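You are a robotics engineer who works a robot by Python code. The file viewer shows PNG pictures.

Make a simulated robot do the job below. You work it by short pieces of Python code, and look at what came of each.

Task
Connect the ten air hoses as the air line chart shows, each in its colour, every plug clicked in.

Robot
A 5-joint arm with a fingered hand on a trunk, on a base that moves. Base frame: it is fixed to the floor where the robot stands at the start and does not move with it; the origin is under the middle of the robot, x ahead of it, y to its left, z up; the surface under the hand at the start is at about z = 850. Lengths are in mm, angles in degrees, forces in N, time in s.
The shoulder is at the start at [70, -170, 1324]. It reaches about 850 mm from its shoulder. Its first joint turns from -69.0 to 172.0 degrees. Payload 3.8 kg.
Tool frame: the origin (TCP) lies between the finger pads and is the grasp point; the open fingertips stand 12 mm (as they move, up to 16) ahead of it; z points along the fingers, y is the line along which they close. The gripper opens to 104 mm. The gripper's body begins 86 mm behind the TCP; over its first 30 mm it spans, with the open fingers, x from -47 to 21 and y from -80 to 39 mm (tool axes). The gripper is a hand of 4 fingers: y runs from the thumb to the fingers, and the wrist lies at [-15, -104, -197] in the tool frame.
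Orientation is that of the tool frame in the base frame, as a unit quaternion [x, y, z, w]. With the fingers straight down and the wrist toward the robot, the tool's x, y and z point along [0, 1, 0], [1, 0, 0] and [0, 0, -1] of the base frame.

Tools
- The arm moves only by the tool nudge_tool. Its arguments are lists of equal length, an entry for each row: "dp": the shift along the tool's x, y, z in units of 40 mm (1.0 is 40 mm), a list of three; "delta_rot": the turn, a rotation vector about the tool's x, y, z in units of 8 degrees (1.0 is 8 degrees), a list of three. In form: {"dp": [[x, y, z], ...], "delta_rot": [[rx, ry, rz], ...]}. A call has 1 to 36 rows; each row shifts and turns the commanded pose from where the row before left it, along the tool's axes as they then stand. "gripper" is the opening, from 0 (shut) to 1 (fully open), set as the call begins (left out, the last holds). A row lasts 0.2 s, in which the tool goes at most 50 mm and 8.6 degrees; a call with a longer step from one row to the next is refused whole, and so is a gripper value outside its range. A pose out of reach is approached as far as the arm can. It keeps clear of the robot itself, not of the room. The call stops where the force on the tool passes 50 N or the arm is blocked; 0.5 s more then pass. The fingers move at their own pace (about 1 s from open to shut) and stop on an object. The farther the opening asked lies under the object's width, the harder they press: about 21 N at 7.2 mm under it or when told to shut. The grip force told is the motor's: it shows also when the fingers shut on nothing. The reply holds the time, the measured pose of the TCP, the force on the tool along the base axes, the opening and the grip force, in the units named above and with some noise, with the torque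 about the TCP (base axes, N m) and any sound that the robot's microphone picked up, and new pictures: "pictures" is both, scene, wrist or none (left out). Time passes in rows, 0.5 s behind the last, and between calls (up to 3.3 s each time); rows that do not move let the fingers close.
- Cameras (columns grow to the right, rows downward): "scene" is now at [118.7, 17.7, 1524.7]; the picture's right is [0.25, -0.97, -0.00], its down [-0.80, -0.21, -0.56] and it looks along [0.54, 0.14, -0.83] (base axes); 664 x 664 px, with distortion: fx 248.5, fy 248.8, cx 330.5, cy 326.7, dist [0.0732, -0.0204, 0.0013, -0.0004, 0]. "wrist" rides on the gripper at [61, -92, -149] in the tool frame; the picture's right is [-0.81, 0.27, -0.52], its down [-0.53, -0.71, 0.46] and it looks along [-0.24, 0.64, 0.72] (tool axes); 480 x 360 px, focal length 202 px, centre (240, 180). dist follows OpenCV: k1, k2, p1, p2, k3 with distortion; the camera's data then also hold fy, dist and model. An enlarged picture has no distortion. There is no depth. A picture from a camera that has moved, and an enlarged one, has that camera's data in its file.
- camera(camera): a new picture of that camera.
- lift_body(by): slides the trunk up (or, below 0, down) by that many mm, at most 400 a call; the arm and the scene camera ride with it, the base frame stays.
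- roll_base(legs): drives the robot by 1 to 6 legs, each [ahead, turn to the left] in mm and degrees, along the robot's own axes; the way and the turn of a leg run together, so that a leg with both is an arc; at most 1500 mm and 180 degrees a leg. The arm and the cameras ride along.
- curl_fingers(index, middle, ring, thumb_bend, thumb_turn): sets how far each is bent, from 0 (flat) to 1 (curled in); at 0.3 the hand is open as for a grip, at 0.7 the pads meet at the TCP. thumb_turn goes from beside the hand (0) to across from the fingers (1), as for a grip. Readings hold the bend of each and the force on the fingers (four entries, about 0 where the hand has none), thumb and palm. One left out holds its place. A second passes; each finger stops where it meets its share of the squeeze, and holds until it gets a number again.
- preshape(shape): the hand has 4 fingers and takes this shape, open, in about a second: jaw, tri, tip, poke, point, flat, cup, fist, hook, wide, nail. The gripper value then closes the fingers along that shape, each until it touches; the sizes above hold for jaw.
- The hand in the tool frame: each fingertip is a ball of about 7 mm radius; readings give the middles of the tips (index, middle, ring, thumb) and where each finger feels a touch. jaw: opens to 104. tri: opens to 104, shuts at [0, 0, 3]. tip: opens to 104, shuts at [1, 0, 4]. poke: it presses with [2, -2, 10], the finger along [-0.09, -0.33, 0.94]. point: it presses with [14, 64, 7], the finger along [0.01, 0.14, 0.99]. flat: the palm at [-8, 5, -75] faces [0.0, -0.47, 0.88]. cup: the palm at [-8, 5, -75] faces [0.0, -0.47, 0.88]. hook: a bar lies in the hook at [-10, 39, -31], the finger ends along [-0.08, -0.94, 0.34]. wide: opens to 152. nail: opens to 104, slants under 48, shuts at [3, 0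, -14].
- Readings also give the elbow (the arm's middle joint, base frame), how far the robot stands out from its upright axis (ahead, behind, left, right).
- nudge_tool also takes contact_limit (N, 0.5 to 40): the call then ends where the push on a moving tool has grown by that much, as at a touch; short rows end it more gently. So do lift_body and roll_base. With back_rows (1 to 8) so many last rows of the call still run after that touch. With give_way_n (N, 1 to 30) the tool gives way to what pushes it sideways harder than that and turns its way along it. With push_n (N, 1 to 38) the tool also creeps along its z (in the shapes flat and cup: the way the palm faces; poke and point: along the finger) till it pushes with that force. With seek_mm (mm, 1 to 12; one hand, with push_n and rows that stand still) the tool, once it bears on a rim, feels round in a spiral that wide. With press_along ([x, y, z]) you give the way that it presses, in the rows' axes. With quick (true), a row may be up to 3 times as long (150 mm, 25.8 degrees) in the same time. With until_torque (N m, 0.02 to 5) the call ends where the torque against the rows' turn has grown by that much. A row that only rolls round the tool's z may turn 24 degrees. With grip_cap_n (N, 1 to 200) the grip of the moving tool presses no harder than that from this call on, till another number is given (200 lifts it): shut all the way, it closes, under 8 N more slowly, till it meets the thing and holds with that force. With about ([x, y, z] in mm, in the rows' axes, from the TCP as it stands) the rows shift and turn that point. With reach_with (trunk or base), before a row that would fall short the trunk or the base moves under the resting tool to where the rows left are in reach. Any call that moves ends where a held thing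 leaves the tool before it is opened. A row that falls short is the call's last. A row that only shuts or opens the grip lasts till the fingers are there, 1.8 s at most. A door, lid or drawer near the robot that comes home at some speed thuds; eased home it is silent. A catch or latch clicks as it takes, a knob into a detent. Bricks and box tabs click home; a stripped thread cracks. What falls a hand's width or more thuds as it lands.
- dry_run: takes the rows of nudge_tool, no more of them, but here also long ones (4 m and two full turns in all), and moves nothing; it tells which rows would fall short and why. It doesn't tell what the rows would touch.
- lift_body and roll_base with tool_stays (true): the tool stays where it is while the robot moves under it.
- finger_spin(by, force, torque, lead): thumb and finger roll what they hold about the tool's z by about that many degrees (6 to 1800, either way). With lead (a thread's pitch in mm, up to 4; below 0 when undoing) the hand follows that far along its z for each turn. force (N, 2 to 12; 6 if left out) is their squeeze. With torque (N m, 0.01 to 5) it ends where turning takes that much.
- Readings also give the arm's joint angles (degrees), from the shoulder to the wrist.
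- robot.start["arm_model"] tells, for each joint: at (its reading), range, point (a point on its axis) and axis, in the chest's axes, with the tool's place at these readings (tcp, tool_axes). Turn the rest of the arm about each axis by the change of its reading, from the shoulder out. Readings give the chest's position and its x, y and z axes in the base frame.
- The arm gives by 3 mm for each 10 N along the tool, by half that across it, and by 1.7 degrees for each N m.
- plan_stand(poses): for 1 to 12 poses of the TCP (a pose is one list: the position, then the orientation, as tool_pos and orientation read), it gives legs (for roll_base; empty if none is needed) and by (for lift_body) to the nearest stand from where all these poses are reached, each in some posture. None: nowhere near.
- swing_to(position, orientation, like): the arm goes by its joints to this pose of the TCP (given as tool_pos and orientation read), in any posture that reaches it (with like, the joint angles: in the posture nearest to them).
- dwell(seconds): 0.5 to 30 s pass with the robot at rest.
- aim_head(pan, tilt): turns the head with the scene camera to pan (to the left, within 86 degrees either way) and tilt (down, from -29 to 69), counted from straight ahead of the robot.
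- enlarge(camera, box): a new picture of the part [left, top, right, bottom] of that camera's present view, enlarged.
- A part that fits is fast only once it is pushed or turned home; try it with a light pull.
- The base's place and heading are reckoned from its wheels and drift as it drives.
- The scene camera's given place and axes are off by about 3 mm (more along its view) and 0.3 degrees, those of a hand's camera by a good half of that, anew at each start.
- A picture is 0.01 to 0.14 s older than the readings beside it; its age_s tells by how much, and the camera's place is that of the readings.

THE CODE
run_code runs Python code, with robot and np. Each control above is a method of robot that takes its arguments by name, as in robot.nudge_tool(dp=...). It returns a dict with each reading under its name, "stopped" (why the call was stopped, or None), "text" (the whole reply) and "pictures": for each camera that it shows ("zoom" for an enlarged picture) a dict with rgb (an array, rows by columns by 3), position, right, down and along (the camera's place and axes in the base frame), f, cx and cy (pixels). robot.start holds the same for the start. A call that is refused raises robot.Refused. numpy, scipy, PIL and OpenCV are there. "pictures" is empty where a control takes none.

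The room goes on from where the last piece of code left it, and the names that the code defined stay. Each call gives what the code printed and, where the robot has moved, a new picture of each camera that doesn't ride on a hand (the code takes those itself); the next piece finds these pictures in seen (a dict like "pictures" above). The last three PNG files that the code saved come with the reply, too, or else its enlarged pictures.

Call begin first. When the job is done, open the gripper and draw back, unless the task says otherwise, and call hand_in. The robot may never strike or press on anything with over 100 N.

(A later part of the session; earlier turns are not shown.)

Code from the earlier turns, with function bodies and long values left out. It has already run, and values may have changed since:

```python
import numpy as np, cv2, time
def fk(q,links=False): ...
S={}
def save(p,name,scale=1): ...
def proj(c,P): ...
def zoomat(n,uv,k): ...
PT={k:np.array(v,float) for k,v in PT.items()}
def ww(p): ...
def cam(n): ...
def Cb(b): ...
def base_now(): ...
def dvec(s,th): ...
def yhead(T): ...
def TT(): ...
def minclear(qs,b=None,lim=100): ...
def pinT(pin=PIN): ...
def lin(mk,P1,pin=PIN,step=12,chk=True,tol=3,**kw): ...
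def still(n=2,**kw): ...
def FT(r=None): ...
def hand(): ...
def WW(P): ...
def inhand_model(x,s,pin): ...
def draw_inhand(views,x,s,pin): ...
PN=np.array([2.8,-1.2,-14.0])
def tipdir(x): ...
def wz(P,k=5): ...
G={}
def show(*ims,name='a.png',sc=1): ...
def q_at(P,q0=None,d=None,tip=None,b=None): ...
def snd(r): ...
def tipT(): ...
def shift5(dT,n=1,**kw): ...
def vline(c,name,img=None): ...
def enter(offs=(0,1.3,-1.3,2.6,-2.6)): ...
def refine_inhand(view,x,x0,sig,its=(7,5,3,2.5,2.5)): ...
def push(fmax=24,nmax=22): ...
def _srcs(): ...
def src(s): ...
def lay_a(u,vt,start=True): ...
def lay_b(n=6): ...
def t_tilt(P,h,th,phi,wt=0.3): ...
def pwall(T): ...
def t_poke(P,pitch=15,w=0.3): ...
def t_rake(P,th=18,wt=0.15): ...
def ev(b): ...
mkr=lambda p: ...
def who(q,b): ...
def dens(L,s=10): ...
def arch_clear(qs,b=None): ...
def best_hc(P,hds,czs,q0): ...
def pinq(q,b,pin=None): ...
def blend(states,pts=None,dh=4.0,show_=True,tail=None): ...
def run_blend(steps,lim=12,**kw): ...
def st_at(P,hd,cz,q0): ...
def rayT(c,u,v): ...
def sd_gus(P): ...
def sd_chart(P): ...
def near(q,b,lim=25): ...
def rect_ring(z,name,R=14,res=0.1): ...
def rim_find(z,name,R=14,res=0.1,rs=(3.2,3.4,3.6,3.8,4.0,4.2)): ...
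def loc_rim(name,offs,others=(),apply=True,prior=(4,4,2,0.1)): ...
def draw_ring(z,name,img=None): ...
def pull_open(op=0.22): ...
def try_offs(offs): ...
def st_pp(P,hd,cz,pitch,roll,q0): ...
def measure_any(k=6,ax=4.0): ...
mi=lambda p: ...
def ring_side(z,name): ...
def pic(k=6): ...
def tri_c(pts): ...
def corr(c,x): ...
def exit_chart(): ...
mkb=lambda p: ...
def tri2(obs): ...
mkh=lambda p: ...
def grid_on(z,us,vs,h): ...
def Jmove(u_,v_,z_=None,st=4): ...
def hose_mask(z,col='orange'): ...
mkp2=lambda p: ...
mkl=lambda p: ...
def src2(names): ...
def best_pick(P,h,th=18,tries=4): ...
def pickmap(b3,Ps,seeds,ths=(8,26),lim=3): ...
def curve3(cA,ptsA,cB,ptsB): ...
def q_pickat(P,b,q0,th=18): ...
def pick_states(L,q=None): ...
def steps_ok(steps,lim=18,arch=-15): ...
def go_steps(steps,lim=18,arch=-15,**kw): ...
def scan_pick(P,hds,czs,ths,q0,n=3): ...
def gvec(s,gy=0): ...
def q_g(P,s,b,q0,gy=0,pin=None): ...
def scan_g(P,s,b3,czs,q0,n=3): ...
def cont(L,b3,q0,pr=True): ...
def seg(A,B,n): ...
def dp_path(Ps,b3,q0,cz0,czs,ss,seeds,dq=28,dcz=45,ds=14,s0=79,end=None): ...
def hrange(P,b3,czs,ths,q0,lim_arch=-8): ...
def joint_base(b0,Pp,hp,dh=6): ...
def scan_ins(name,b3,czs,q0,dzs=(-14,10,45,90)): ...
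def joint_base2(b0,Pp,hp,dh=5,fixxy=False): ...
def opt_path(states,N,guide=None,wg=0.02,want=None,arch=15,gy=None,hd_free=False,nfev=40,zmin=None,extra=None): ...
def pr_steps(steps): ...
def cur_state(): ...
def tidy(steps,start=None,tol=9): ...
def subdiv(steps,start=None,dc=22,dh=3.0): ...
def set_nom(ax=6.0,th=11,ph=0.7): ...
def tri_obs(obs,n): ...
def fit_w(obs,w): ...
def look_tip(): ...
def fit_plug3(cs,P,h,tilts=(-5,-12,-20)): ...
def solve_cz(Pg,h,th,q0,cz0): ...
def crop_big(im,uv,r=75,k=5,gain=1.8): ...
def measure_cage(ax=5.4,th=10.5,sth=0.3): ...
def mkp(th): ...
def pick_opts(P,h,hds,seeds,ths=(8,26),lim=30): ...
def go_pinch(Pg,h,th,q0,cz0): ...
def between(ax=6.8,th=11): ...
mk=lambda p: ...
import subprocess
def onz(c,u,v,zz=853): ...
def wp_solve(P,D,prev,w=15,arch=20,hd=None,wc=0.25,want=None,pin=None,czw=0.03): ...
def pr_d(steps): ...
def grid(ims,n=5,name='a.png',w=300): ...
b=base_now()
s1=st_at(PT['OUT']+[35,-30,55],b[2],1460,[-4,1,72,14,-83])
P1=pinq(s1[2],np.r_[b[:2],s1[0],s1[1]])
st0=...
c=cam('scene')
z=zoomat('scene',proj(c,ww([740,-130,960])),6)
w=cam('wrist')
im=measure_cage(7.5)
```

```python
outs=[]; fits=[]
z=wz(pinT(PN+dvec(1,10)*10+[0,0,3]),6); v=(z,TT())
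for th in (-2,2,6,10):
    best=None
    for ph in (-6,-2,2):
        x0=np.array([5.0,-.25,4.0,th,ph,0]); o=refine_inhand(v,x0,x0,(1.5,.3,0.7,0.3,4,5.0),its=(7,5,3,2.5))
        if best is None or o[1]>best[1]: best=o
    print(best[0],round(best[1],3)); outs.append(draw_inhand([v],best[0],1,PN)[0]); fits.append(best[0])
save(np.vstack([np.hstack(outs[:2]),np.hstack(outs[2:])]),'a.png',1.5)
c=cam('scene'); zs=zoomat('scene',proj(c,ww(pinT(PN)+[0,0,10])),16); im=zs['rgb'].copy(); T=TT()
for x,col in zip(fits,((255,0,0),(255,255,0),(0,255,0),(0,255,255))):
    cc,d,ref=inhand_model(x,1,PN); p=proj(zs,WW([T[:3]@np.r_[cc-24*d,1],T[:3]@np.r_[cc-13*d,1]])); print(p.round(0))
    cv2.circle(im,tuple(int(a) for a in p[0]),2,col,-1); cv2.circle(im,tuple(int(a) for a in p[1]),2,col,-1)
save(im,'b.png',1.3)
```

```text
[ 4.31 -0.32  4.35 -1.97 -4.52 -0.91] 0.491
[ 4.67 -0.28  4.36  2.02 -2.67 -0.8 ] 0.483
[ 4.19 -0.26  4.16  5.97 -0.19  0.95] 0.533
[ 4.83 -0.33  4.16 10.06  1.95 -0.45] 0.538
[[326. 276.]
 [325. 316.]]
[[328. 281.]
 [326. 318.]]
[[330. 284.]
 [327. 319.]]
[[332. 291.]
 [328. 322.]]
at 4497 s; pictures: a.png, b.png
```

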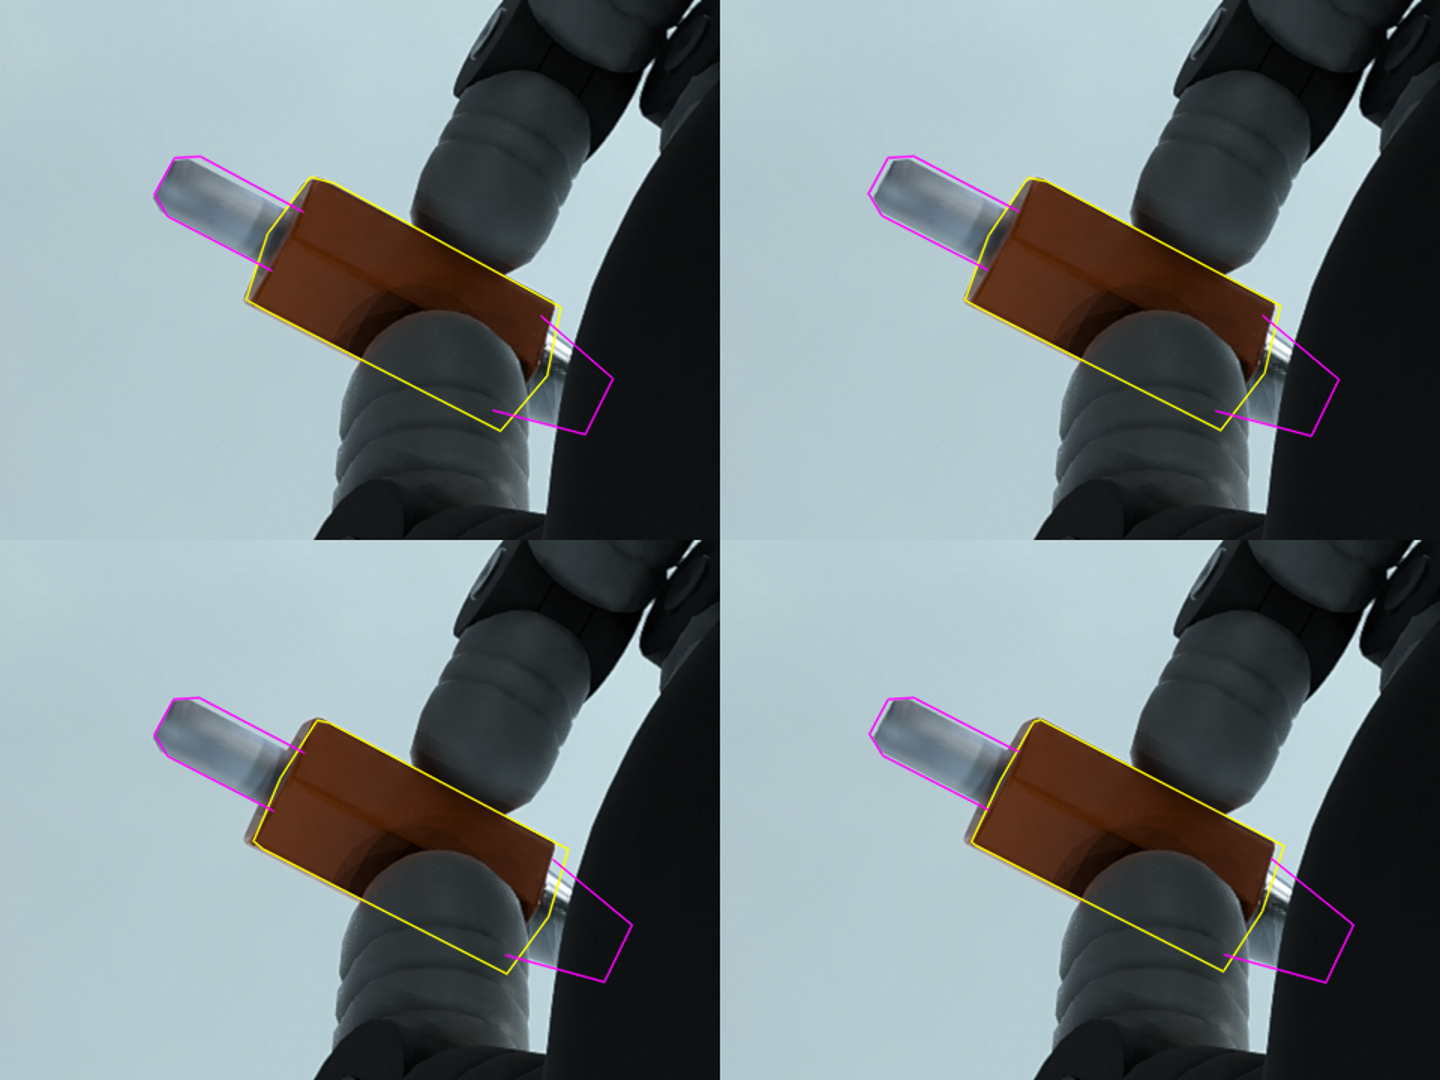

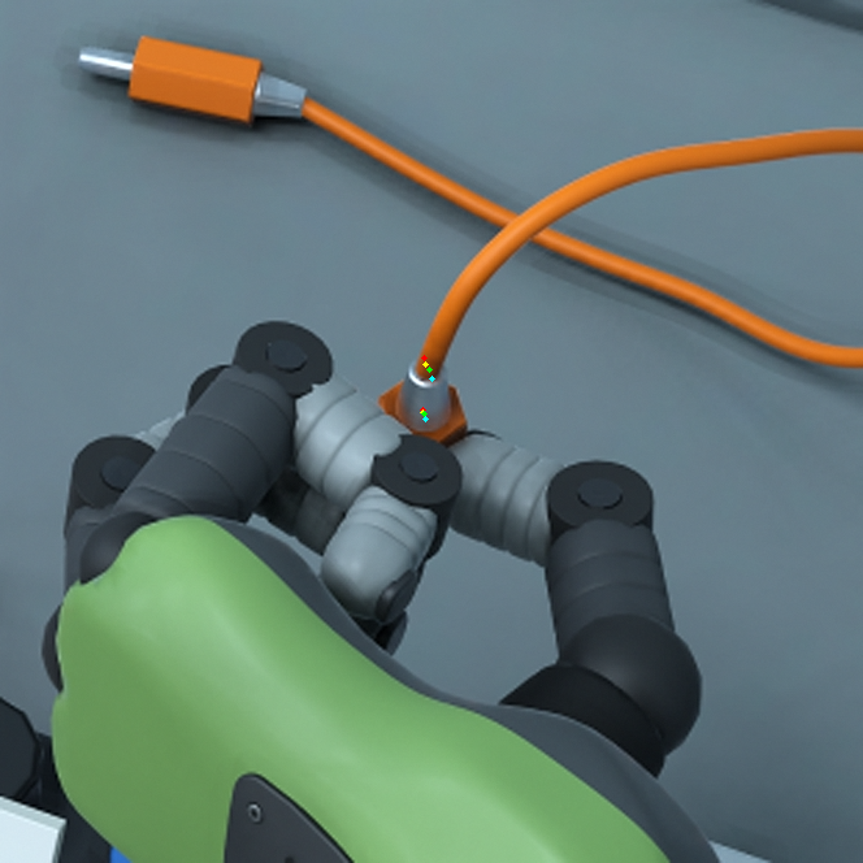

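```python
x0=np.array([4.5,-.27,4.2,6,-0.3,0]); x,s=refine_inhand(v,x0,x0,(0.2,.15,0.3,0.3,2,2.0),its=(3,2.5)); print(x,s)
G['x']=G['xf']=x; G['tip'],G['d']=tipdir(x); G['dfix']=G['d']; G['port']='OUT'
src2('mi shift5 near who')
b=base_now(); q=S['q']
for dz in (30,7,-4,-8,-12):
    q,e=q_at(PT['OUT']+[0,0,dz],q); print(dz,q.round(0),round(e,1),'yh %.0f'%yhead(Cb(b)@fk(q)),minclear([q],lim=35),round(arch_clear([q])),near(q,b,12))
```

```text
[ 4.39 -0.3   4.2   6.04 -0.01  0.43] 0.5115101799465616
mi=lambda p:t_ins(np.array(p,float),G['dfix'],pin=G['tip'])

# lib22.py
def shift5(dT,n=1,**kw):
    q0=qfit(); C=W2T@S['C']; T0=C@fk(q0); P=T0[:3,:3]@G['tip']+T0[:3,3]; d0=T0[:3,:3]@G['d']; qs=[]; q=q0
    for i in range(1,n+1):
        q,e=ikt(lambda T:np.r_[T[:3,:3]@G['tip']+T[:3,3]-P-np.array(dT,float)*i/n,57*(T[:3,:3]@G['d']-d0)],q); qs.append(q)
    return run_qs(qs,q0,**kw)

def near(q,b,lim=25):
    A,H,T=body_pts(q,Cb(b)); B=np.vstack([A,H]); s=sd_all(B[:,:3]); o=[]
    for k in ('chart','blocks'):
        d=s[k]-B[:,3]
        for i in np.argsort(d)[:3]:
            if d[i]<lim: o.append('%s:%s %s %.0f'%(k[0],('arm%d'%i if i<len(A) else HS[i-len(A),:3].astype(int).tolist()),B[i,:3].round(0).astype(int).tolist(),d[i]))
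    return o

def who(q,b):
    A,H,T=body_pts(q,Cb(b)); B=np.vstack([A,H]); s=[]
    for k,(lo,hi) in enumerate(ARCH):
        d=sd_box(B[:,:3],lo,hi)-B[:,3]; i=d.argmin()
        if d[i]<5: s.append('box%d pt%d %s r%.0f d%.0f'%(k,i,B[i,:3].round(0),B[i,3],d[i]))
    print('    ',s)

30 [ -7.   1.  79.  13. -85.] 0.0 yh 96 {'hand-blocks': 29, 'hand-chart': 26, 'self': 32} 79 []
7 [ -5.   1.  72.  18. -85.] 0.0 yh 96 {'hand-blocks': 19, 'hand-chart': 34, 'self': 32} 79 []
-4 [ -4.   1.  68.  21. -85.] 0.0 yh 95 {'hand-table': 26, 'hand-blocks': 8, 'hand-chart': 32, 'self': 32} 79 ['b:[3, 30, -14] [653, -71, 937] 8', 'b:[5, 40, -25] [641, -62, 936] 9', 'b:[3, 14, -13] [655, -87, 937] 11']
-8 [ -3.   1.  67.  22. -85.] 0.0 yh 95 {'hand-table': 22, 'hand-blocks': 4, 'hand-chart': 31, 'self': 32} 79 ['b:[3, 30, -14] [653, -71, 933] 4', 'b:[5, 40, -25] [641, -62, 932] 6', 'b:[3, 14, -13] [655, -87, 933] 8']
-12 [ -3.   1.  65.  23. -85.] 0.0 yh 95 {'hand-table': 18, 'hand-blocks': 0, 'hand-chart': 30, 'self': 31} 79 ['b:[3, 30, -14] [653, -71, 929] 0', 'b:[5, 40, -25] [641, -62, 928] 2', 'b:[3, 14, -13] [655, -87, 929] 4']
at 4497 s; pictures: none, as the robot has not moved
```

```python
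lin(mi,PT['OUT']+[5,-5,28],pin=G['tip'],step=8,contact_limit=3)
lin(mi,PT['OUT']+[0,0,7],pin=G['tip'],step=5,contact_limit=2.5); still(2)
o=look_tip(); print([np.round(a,2) for a in o],G['x'],FT()); hand(); save(G['img'],'a.png',2)
```

```text
Traceback (most recent call last):
  File "code611", line 3, in <module>
    o=look_tip(); print([np.round(a,2) for a in o],G['x'],FT()); hand(); save(G['img'],'a.png',2)
                         ~~~~~~~~^^^^^
numpy._core._exceptions._UFuncOutputCastingError: Cannot cast ufunc 'multiply' output from dtype('float64') to dtype('bool') with casting rule 'same_kind'
at 4502 s; pictures: scene, 5522_zoom.png
```

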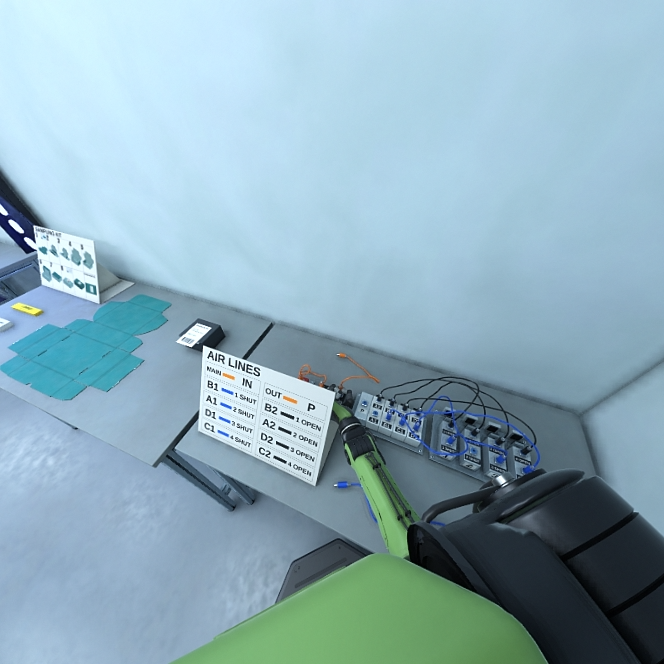

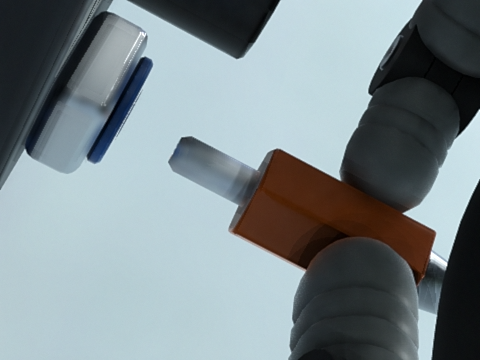

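```python
print(o,G['x'],FT(),tipT()-PT['OUT']); hand(); save(vline(G['z'],'OUT',G['img']),'a.png',2.2)
```

```text
(np.float64(-1.194523807915872), np.float64(-0.15344423820337885), np.float64(6.683952567232495), array([ 0.6, -0.8,  0. ]), array([0.8, 0.6, 0. ]), True, np.float64(0.5270412463714476)) [ 4.38 -0.3   4.19  6.16 -0.02  0.48] [ 0.09 -0.09 -0.2 ] [ 0.49 -0.06  6.68]
w 4.7 ff 9.7 fF [10.6, 0.0, 0.1, 0.0, 10.6, 0.1] tips [3.9, 8.8, -12.4] [3.0, -13.3, -15.4]
at 4502 s; pictures: a.png
```

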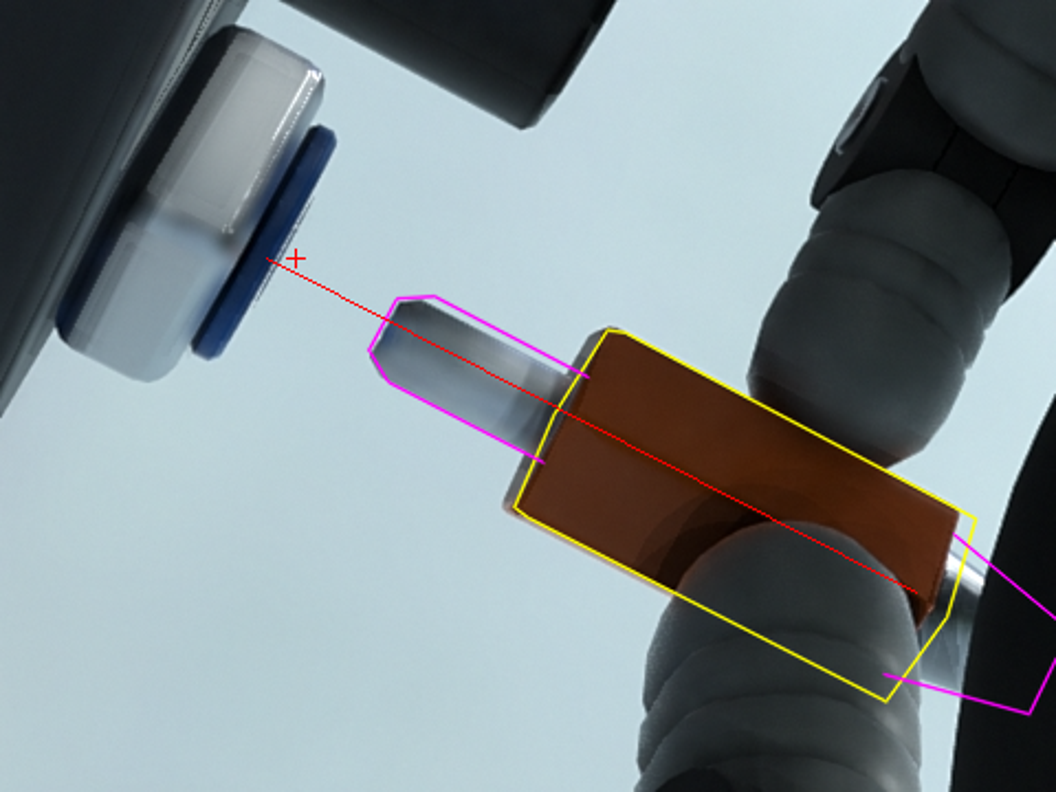

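```python
ok=enter(offs=(0,)); print(ok); z=wz(tipT()+[0,0,18],6); save(vline(z,'OUT'),'a.png',2.2); hand(); print(FT(),tipT()-PT['OUT'])
```

```text
side -1.2 depth -0.2 z 6.7 ring True sc 0.53 n 4.2 th 6 tilt 0.4
  side -0.4 depth -1.2 z 2.0 ring True sc 0.53 n 4.2 th 6 tilt 0.1
probe 0 depth -5.1 [-0.85 -0.23  2.85]
True
w 4.6 ff 20.6 fF [20.2, 0.0, 0.1, 0.0, 21.1, 0.0] tips [4.2, 7.7, -13.2] [2.9, -14.4, -13.4]
[-0.85 -0.23  2.85] [ 0.04  1.88 -5.11]
at 4509 s; pictures: scene, a.png
```

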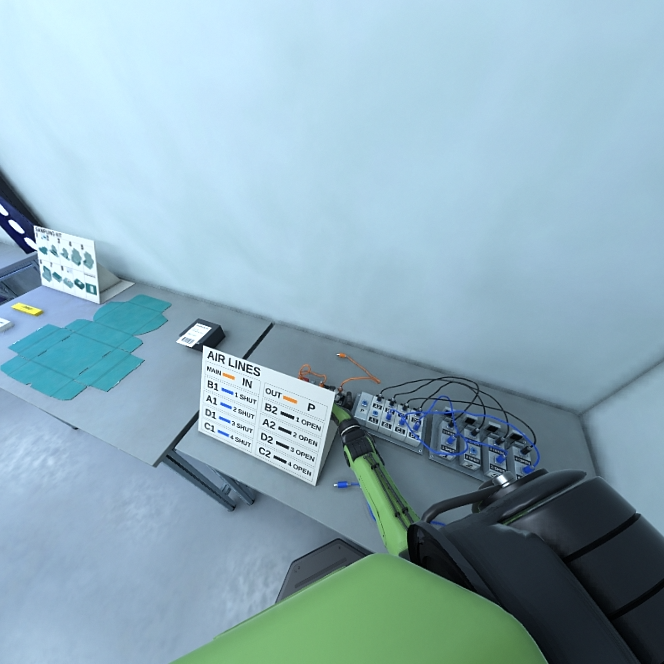

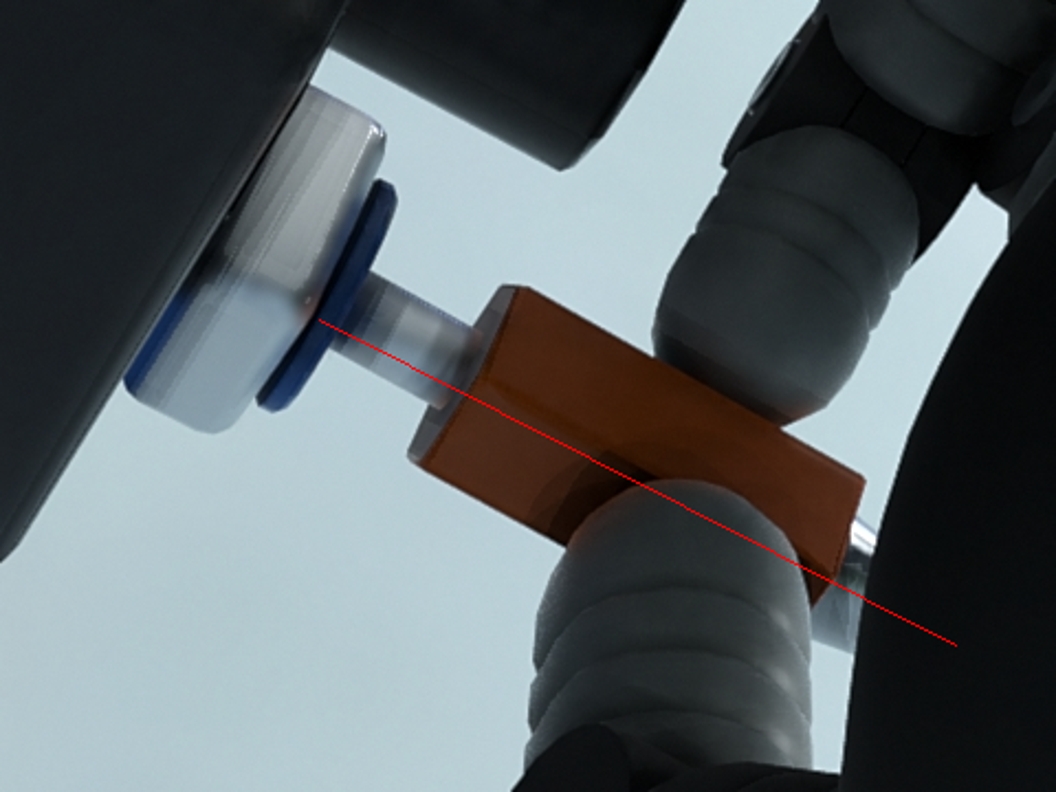

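```python
for i in range(3):
    F=FT(); lat=np.clip(0.25*F[:2]*(np.abs(F[:2])>0.8),-.7,.7)
    r=shift5([lat[0],lat[1],-1.8]); s=snd(r); r=still(2); s+=snd(r); print('%.1f'%(tipT()[2]-911),FT(),s,r['touch'])
    if s or FT()[2]>10 or tipT()[2]-911<-8.5: break
z=wz(tipT()+[0,0,18],6); save(vline(z,'OUT'),'a.png',2.2); hand()
```

```text
-6.5 [-0.6  -0.69  3.18] [] [[2.1, 4.6, -9.4], None, None, [1.0, -8.8, -8.1]]
-9.1 [-0.66 -0.92  5.35] [] [[1.4, 3.3, -9.4], None, None, [1.9, -9.3, -7.8]]
w 4.6 ff 21.0 fF [20.0, 0.0, 0.0, 0.0, 21.0, 0.1] tips [4.2, 7.7, -13.2] [2.9, -14.4, -13.4]
at 4511 s; pictures: scene, a.png
```

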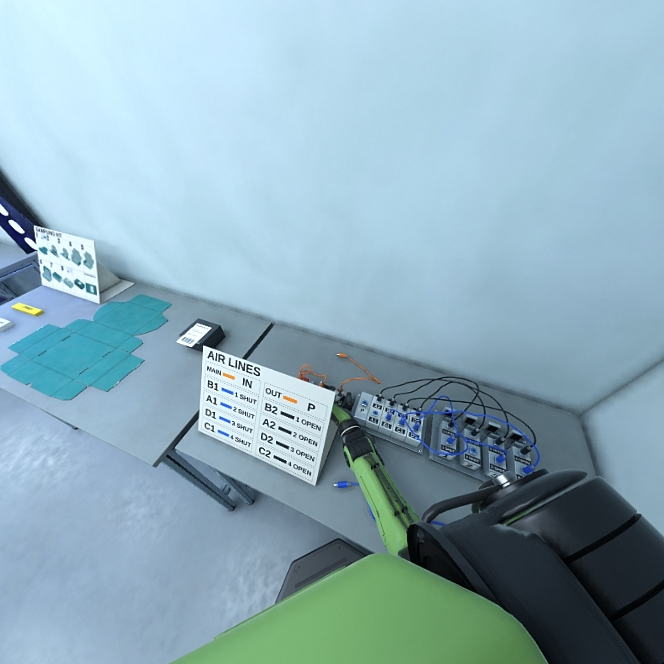

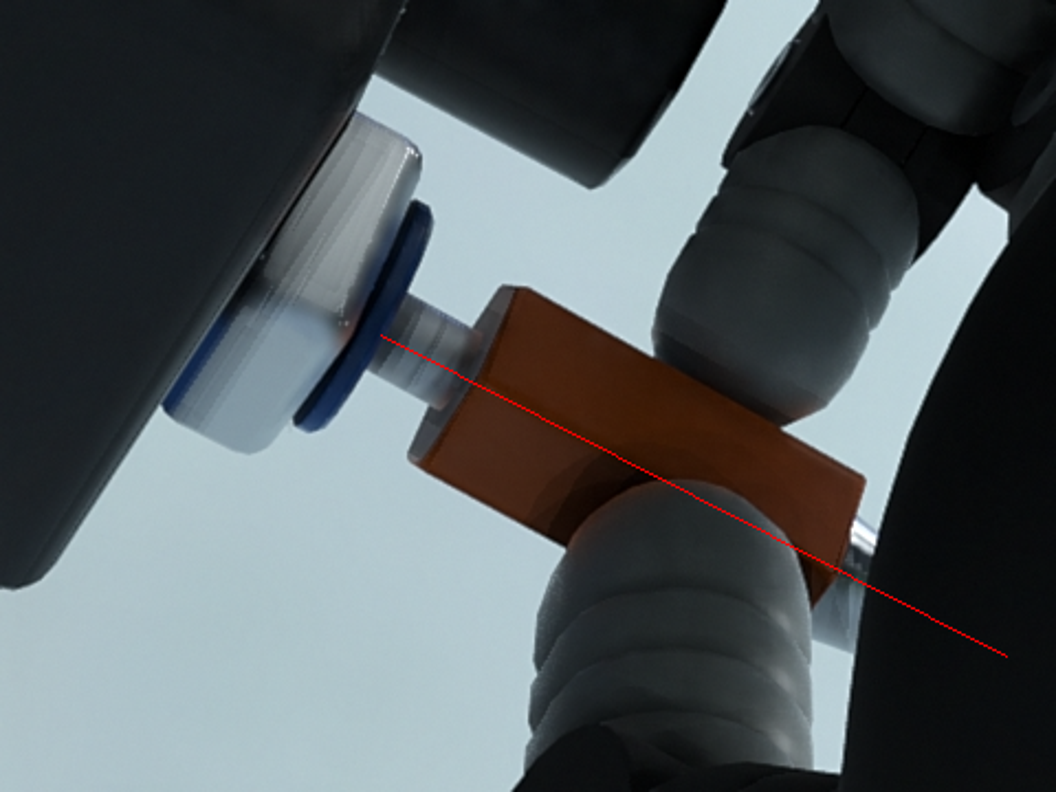

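```python
r=shift5([-.15,-.2,-1.6]); s=snd(r); r=still(2); print('%.1f'%(tipT()[2]-911),FT(),s+snd(r))
im1=wz(tipT()+[0,0,18],6)
shift5([0,0,FT()[2]*0.35]); still(2); print('%.1f'%(tipT()[2]-911),FT())
still(5,gripper=0.2); print(FT(),'%.1f'%(tipT()[2]-911)); im2=wz(tipT()+[0,0,18],6)
save(np.hstack([vline(im1,'OUT'),vline(im2,'OUT')]),'a.png',1.6); hand()
```

```text
-9.5 [-0.9  -1.51  5.42] []
-9.3 [-0.98 -1.03  3.62]
[-0.34 -0.09  0.63] -10.1
w 21.2 ff 0.2 fF [0.1, 0.0, 0.0, 0.0, 0.0, 0.0] tips [1.6, 18.2, -14.2] [2.6, -19.8, -15.2]
at 4515 s; pictures: scene, a.png
```

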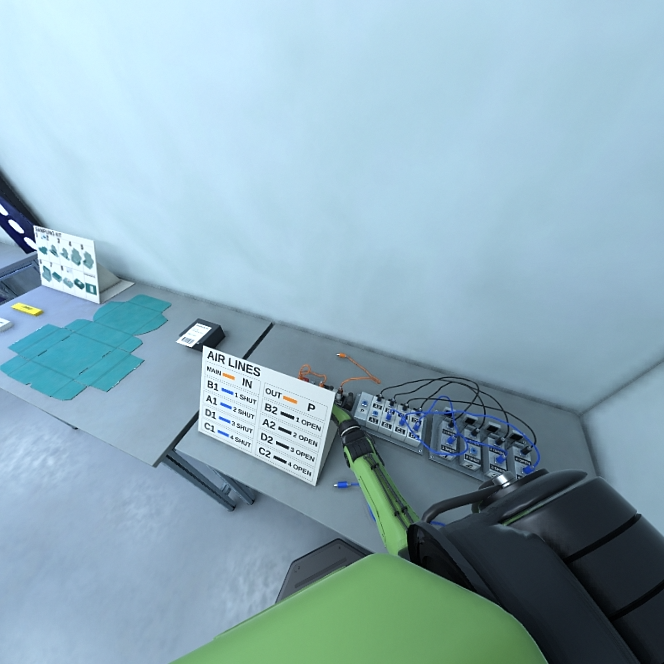

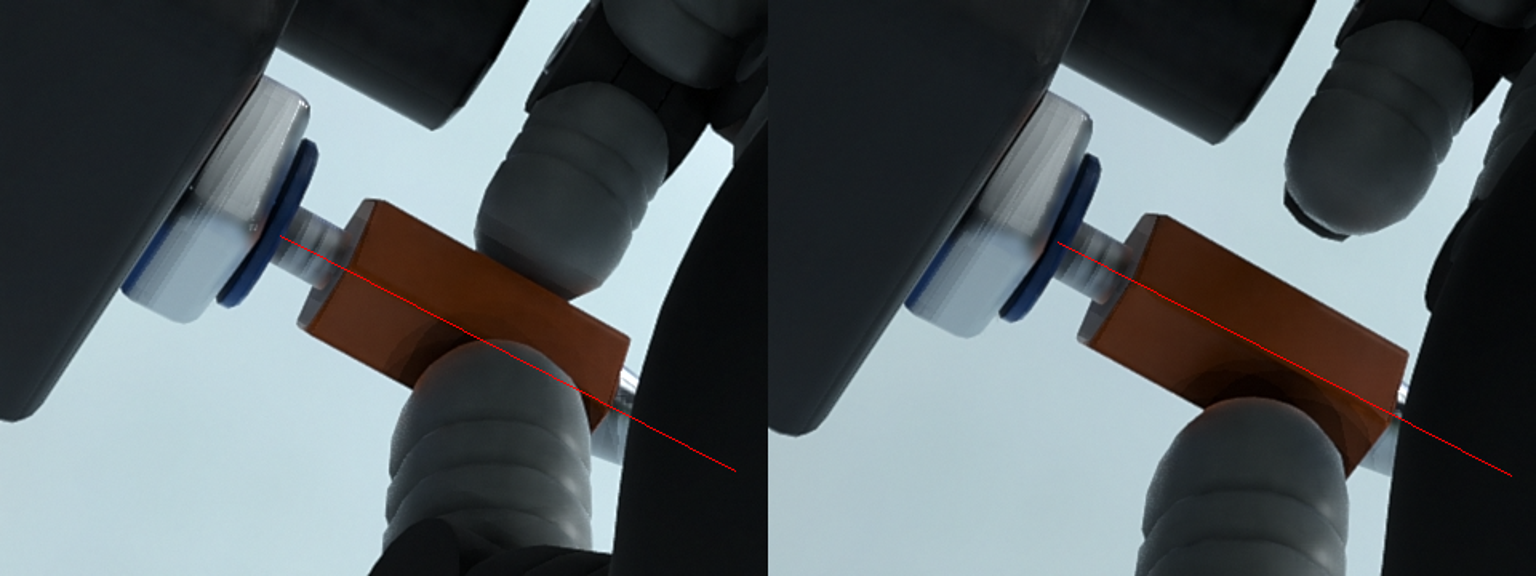

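```python
z0=tipT()[2]; shift5([0,0,5.0],n=2); still(2); print(tipT()[2]-z0,tipT()-PT['OUT'])
r=still(8,gripper=0.0,grip_cap_n=8); hand(); print(FT())
r=still(5,gripper=0.0,grip_cap_n=200); hand(); print(FT(),r['touch'])
z=wz(tipT()+[0,0,14],6); save(vline(z,'OUT'),'a.png',2.2)
```

```text
5.099999999999909 [-0.9  -0.03 -5.04]
w 6.6 ff 7.8 fF [7.8, 0.1, 0.0, 0.0, 8.6, 0.1] tips [3.0, 9.4, -12.4] [2.0, -14.1, -14.6]
[-0.13 -0.18  0.06]
w 5.8 ff 21.1 fF [19.2, 0.0, 0.1, 0.1, 19.9, 0.1] tips [3.4, 9.0, -13.4] [3.3, -14.2, -14.6]
[-0.38 -0.35 -0.09] [[-0.6, 4.3, -7.9], None, None, [0.9, -8.9, -8.3]]
at 4519 s; pictures: scene, a.png
```

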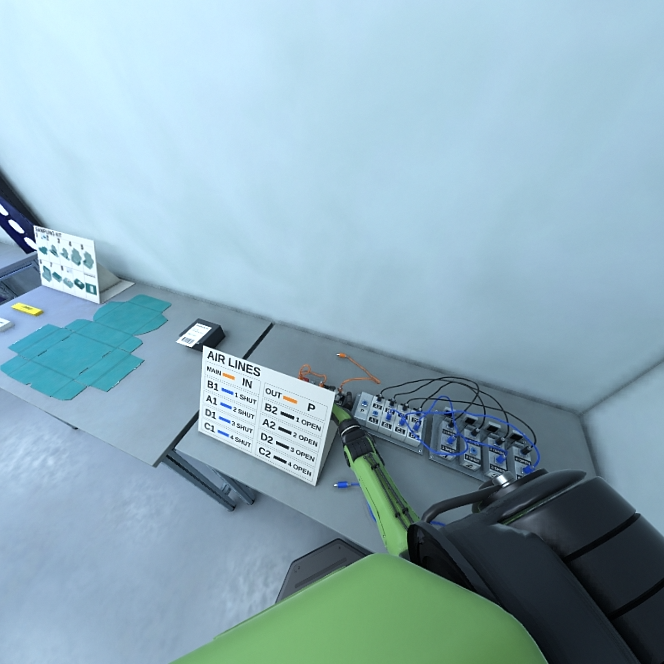

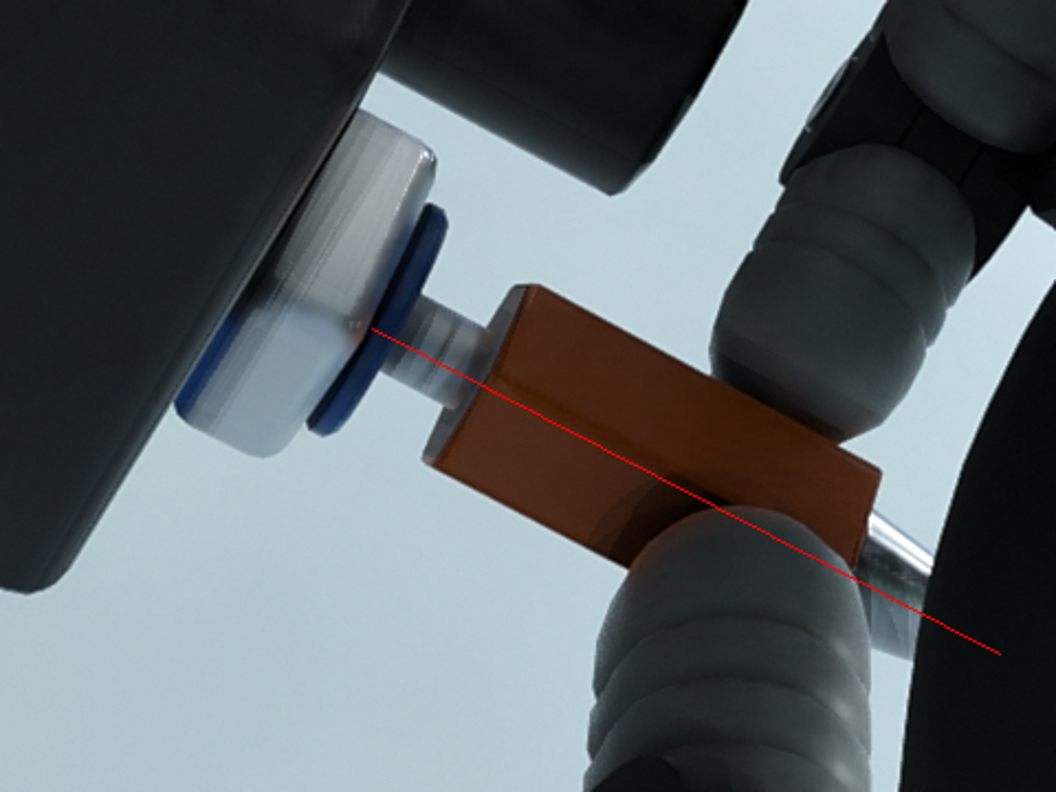

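```python
ok=push(fmax=17.5,nmax=12); print(ok,FT())
z=wz(PT['OUT']+[0,0,10],6); save(vline(z,'OUT'),'a.png',2.2)
```

```text
['heard: snap']
-5.0:4(-1,-1) -6.8:6(0,0) -6.3:8(-0,0) -7.6:10(-0,-0) -7.8:11(-1,-0) -9.1:14(-1,-1) -12.0:10(0,-2) grip 4.7 21.4 [[2.1, 4.2, -9.1], None, None, [2.8, -7.5, -9.9]]
True [ 0.14 -1.61 10.11]
at 4527 s; pictures: scene, a.png
```

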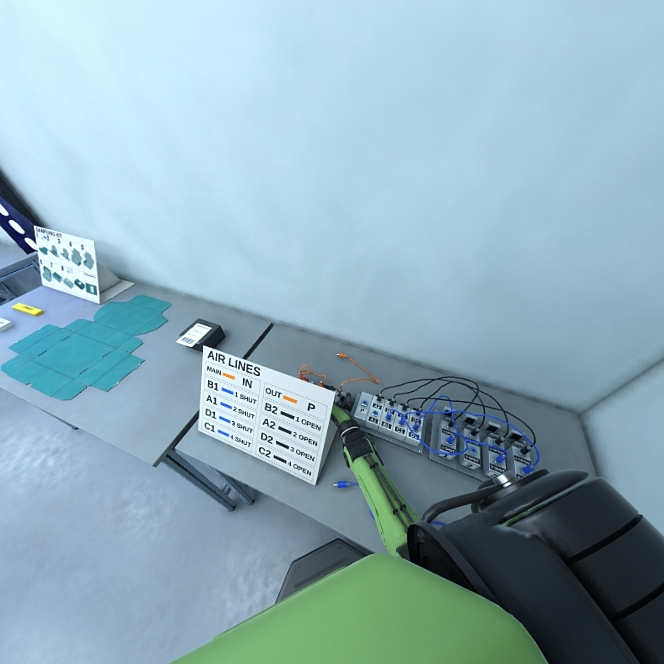

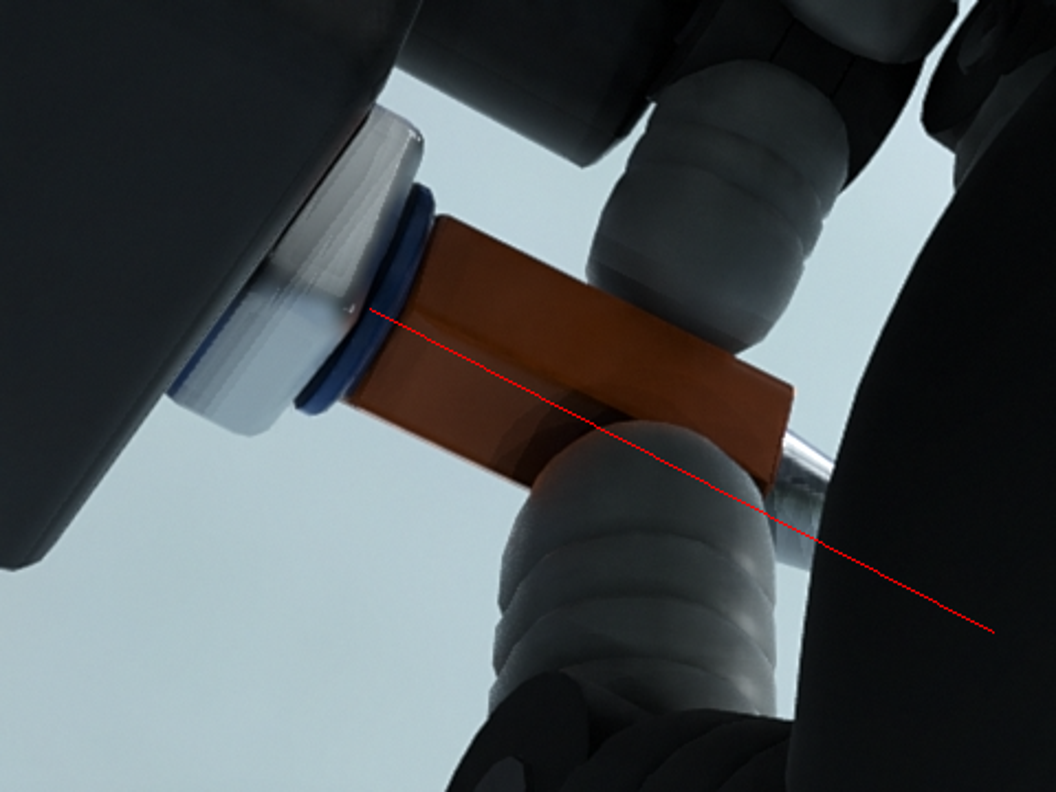

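```python
im=pull_open(0.2); print(FT(),tipT()-PT['OUT']); z=wz(PT['OUT']+[0,0,10],6); show(im,z)
outs=try_offs([(0,0,4),(-12,-2,8),(-28,-8,14),(-35,-35,30),(-20,-60,60)])
```

```text
pull [-0.97  2.61 -0.81] rose 9.5 []
Traceback (most recent call last):
  File "code618", line 1, in <module>
    im=pull_open(0.2); print(FT(),tipT()-PT['OUT']); z=wz(PT['OUT']+[0,0,10],6); show(im,z)
RuntimeError: does not hold
at 4540 s; pictures: scene, 5598_zoom.png
```

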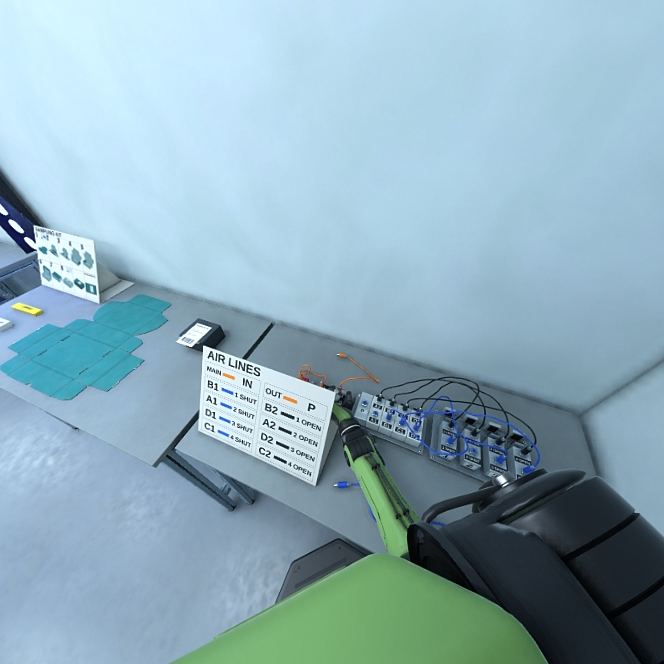

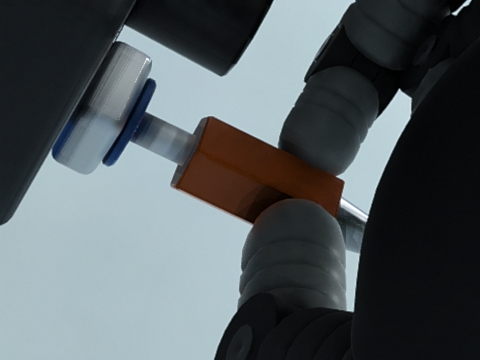

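```python
print(S.keys()); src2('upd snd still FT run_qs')
print(subprocess.run("cd /workdir/runs/start0; ls -t | head -12; ls | grep -v png | grep -v '^lib' | head -30",shell=True,capture_output=True,text=True).stdout)
hand(); print(FT(),tipT()-PT['OUT'],S['r']['touch'])
```

```text
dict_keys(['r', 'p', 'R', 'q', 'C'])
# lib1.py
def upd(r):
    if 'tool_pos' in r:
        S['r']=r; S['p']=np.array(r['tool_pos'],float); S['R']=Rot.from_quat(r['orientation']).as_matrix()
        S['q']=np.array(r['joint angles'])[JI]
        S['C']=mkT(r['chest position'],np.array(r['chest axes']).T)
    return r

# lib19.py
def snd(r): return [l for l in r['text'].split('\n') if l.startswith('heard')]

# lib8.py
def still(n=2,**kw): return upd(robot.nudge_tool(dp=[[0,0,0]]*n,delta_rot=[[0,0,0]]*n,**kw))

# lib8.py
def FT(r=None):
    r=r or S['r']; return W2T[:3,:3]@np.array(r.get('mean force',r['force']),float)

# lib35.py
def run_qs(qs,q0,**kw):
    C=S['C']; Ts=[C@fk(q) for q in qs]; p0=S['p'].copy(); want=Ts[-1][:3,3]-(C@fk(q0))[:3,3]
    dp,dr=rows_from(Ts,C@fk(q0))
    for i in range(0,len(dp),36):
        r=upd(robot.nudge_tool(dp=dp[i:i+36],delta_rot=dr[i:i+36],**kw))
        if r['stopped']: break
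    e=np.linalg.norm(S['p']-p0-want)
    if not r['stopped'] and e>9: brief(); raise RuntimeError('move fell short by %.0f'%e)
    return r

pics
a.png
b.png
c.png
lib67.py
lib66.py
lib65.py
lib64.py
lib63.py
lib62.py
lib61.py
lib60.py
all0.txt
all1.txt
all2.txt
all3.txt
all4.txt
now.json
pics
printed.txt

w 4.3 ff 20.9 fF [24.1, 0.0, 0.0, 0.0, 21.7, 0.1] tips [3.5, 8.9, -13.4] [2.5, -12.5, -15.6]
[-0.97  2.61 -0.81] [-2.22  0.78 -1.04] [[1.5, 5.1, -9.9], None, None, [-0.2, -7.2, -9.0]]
at 4540 s; pictures: none, as the robot has not moved
```

```python
def step(d,tag=''):
    r=shift5(d); s=snd(r); r=still(2); s+=snd(r); print(tag,(tipT()-PT[G['port']]).round(1),FT().round(1),s,r['finger forces'][0],r['finger forces'][4],r['touch'][0]); return s
step([-0.2,0.7,-1.0])
for i in range(6):
    F=FT(); lat=np.clip(0.25*F[:2]*(np.abs(F[:2])>0.8),-.7,.7)
    s=step([lat[0],lat[1],-2.0])
    if s or FT()[2]>8: break
z=wz(PT['OUT']+[0,0,10],6); save(vline(z,'OUT'),'a.png',2.2)
```

```text
[-0.6  2.2 -0.9] [-0.9  2.7  1. ] [] 21.5 20.5 [2.1, 4.6, -9.8]
 [-1.6  2.8 -1.4] [-0.5  1.6  2.8] [] 21.3 20.9 [2.9, 4.2, -10.2]
 [-1.5  1.2 -2.6] [-0.8  0.7  4.4] [] 20.2 20.0 [2.9, 4.3, -10.2]
 [-1.1  1.5 -2.9] [-0.1 -0.3  5.4] [] 20.5 20.4 [3.1, 5.1, -9.5]
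 [-0.7  2.7 -3.3] [-0.8  0.7  7. ] [] 20.4 20.3 [3.1, 5.4, -9.1]
 [-0.4  2.9 -3.8] [-0.8 -0.  11.2] [] 20.2 21.2 [2.5, 4.6, -9.5]
at 4546 s; pictures: scene, a.png
```

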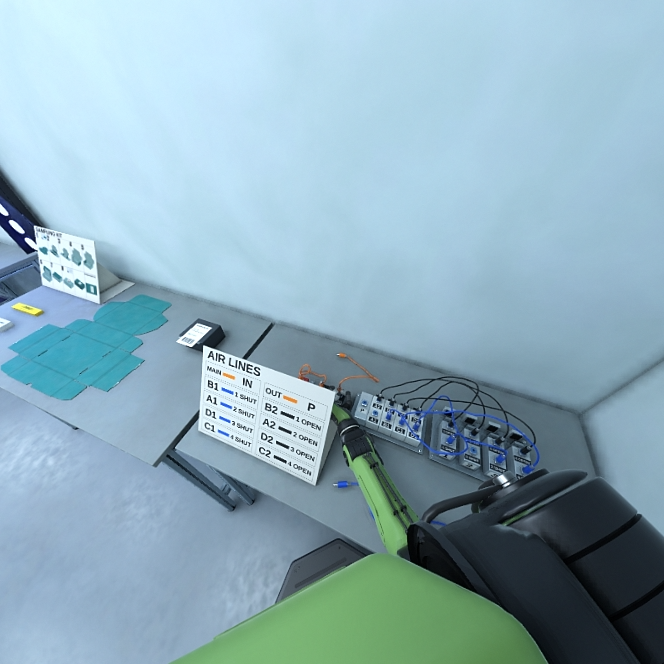

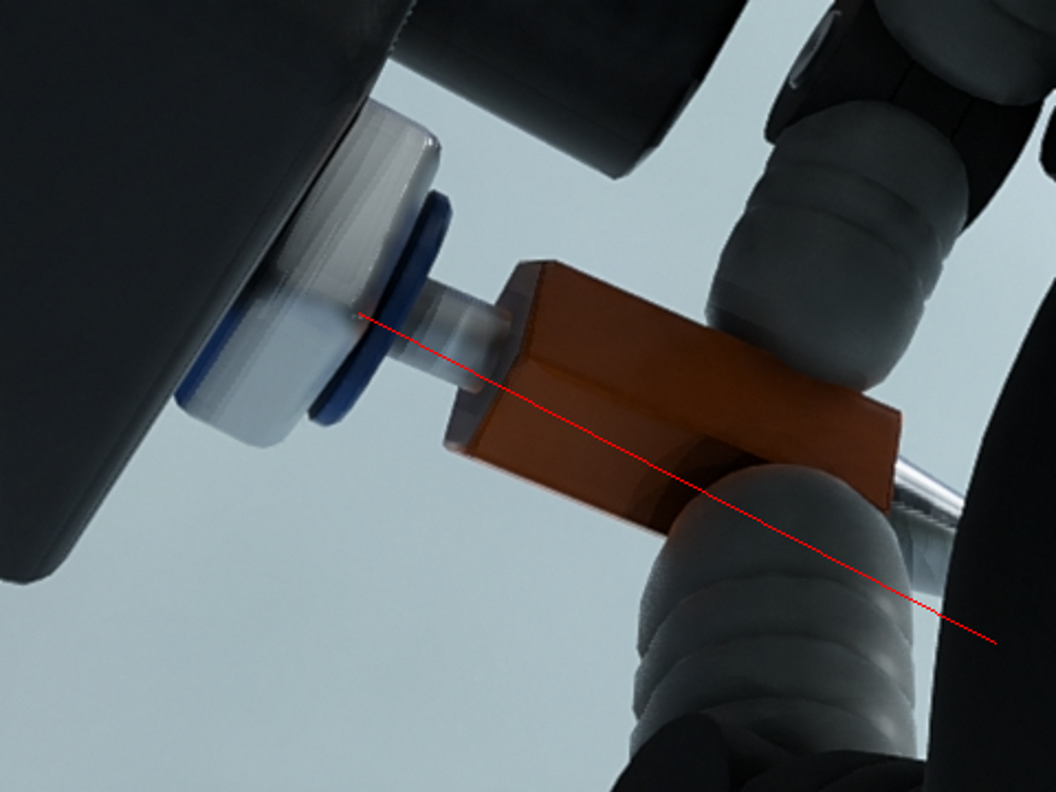

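```python
step([0,0,3.5],'unload'); 
e=PT['OUT']+[-2.2,-0.6,0]-tipT(); step([e[0],e[1],0.5],'side')
z=wz(PT['OUT']+[0,0,10],6); save(vline(z,'OUT'),'a.png',2.2)
```

```text
unload [-1.7  2.  -5.5] [-0.2 -1.   5.9] [] 21.7 24.0 [1.1, 5.3, -9.7]
side [-2.  -0.3 -5.8] [-0.9  0.   4.2] [] 21.5 22.3 [2.4, 4.6, -9.4]
at 4548 s; pictures: scene, a.png
```

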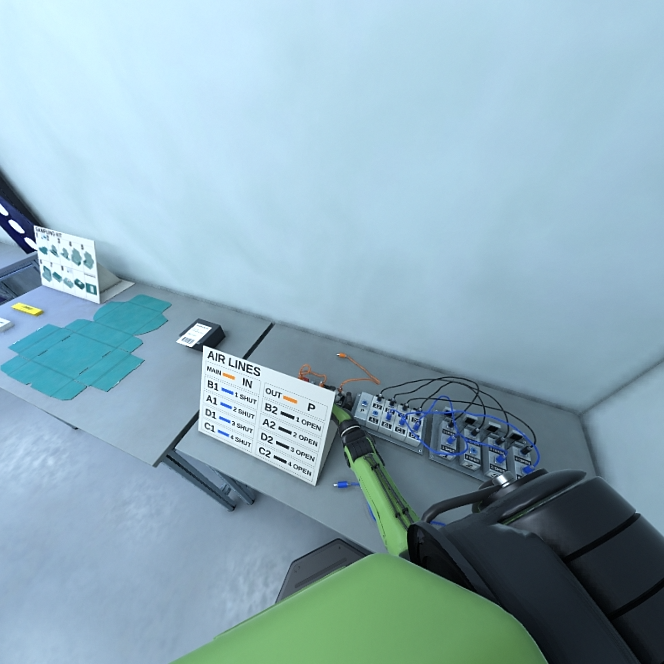

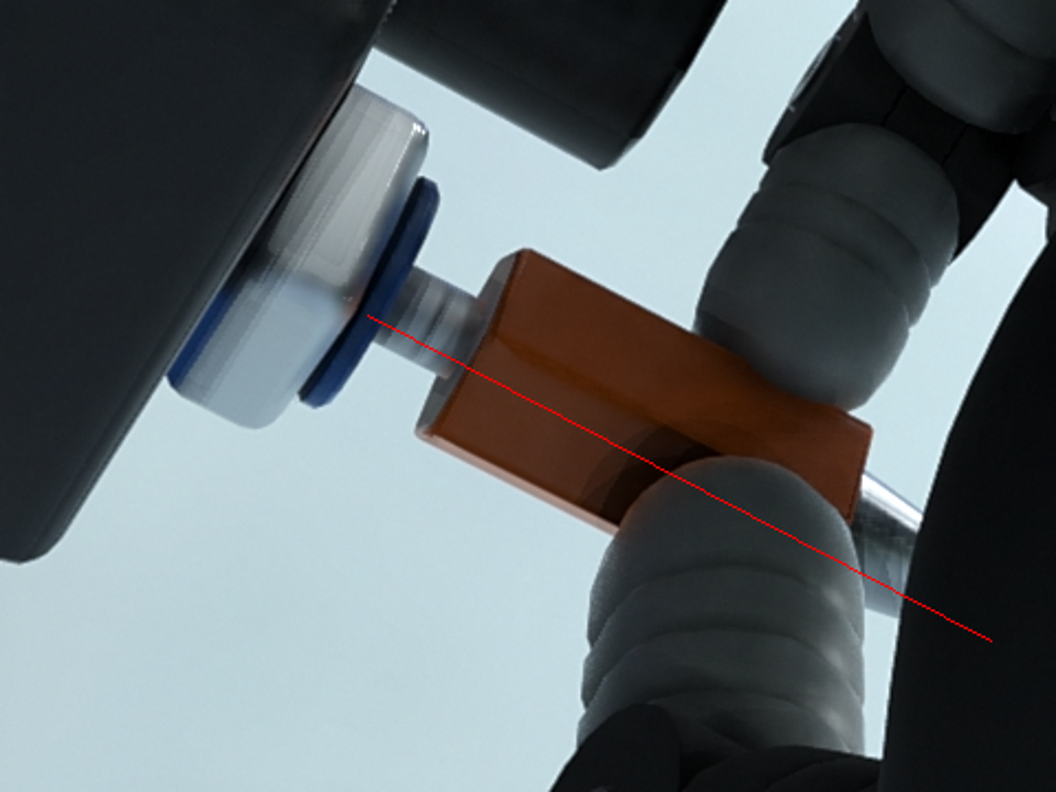

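```python
step([0,0,1.2],'unload'); still(5,gripper=0.2); print(FT(),tipT()-PT['OUT'])
e=PT['OUT']+[-1.2,-0.3,-3.6]-tipT(); step(e,'recentre')
im1=wz(PT['OUT']+[0,0,12],6)
r=still(8,gripper=0.0,grip_cap_n=8); hand(); print(FT())
r=still(5,gripper=0.0,grip_cap_n=200); hand(); print(FT(),r['touch'],tipT()-PT['OUT'])
im2=wz(PT['OUT']+[0,0,12],6); save(np.hstack([vline(im1,'OUT'),vline(im2,'OUT')]),'a.png',1.6)
```

```text
unload [-1.7 -1.  -5.3] [0.  0.  1.7] [] 21.3 21.9 [1.8, 5.1, -10.0]
[-0.12 -0.02  0.16] [-1.28 -0.92 -5.75]
Traceback (most recent call last):
  File "code622", line 2, in <module>
    e=PT['OUT']+[-1.2,-0.3,-3.6]-tipT(); step(e,'recentre')
                                         ~~~~^^^^^^^^^^^^^^
  File "code620", line 2, in step
    r=shift5(d); s=snd(r); r=still(2); s+=snd(r); print(tag,(tipT()-PT[G['port']]).round(1),FT().round(1),s,r['finger forces'][0],r['finger forces'][4],r['touch'][0]); return s
                                                                                                                                                        ~^^^^^^^^^
KeyError: 'touch'
at 4552 s; pictures: scene
```

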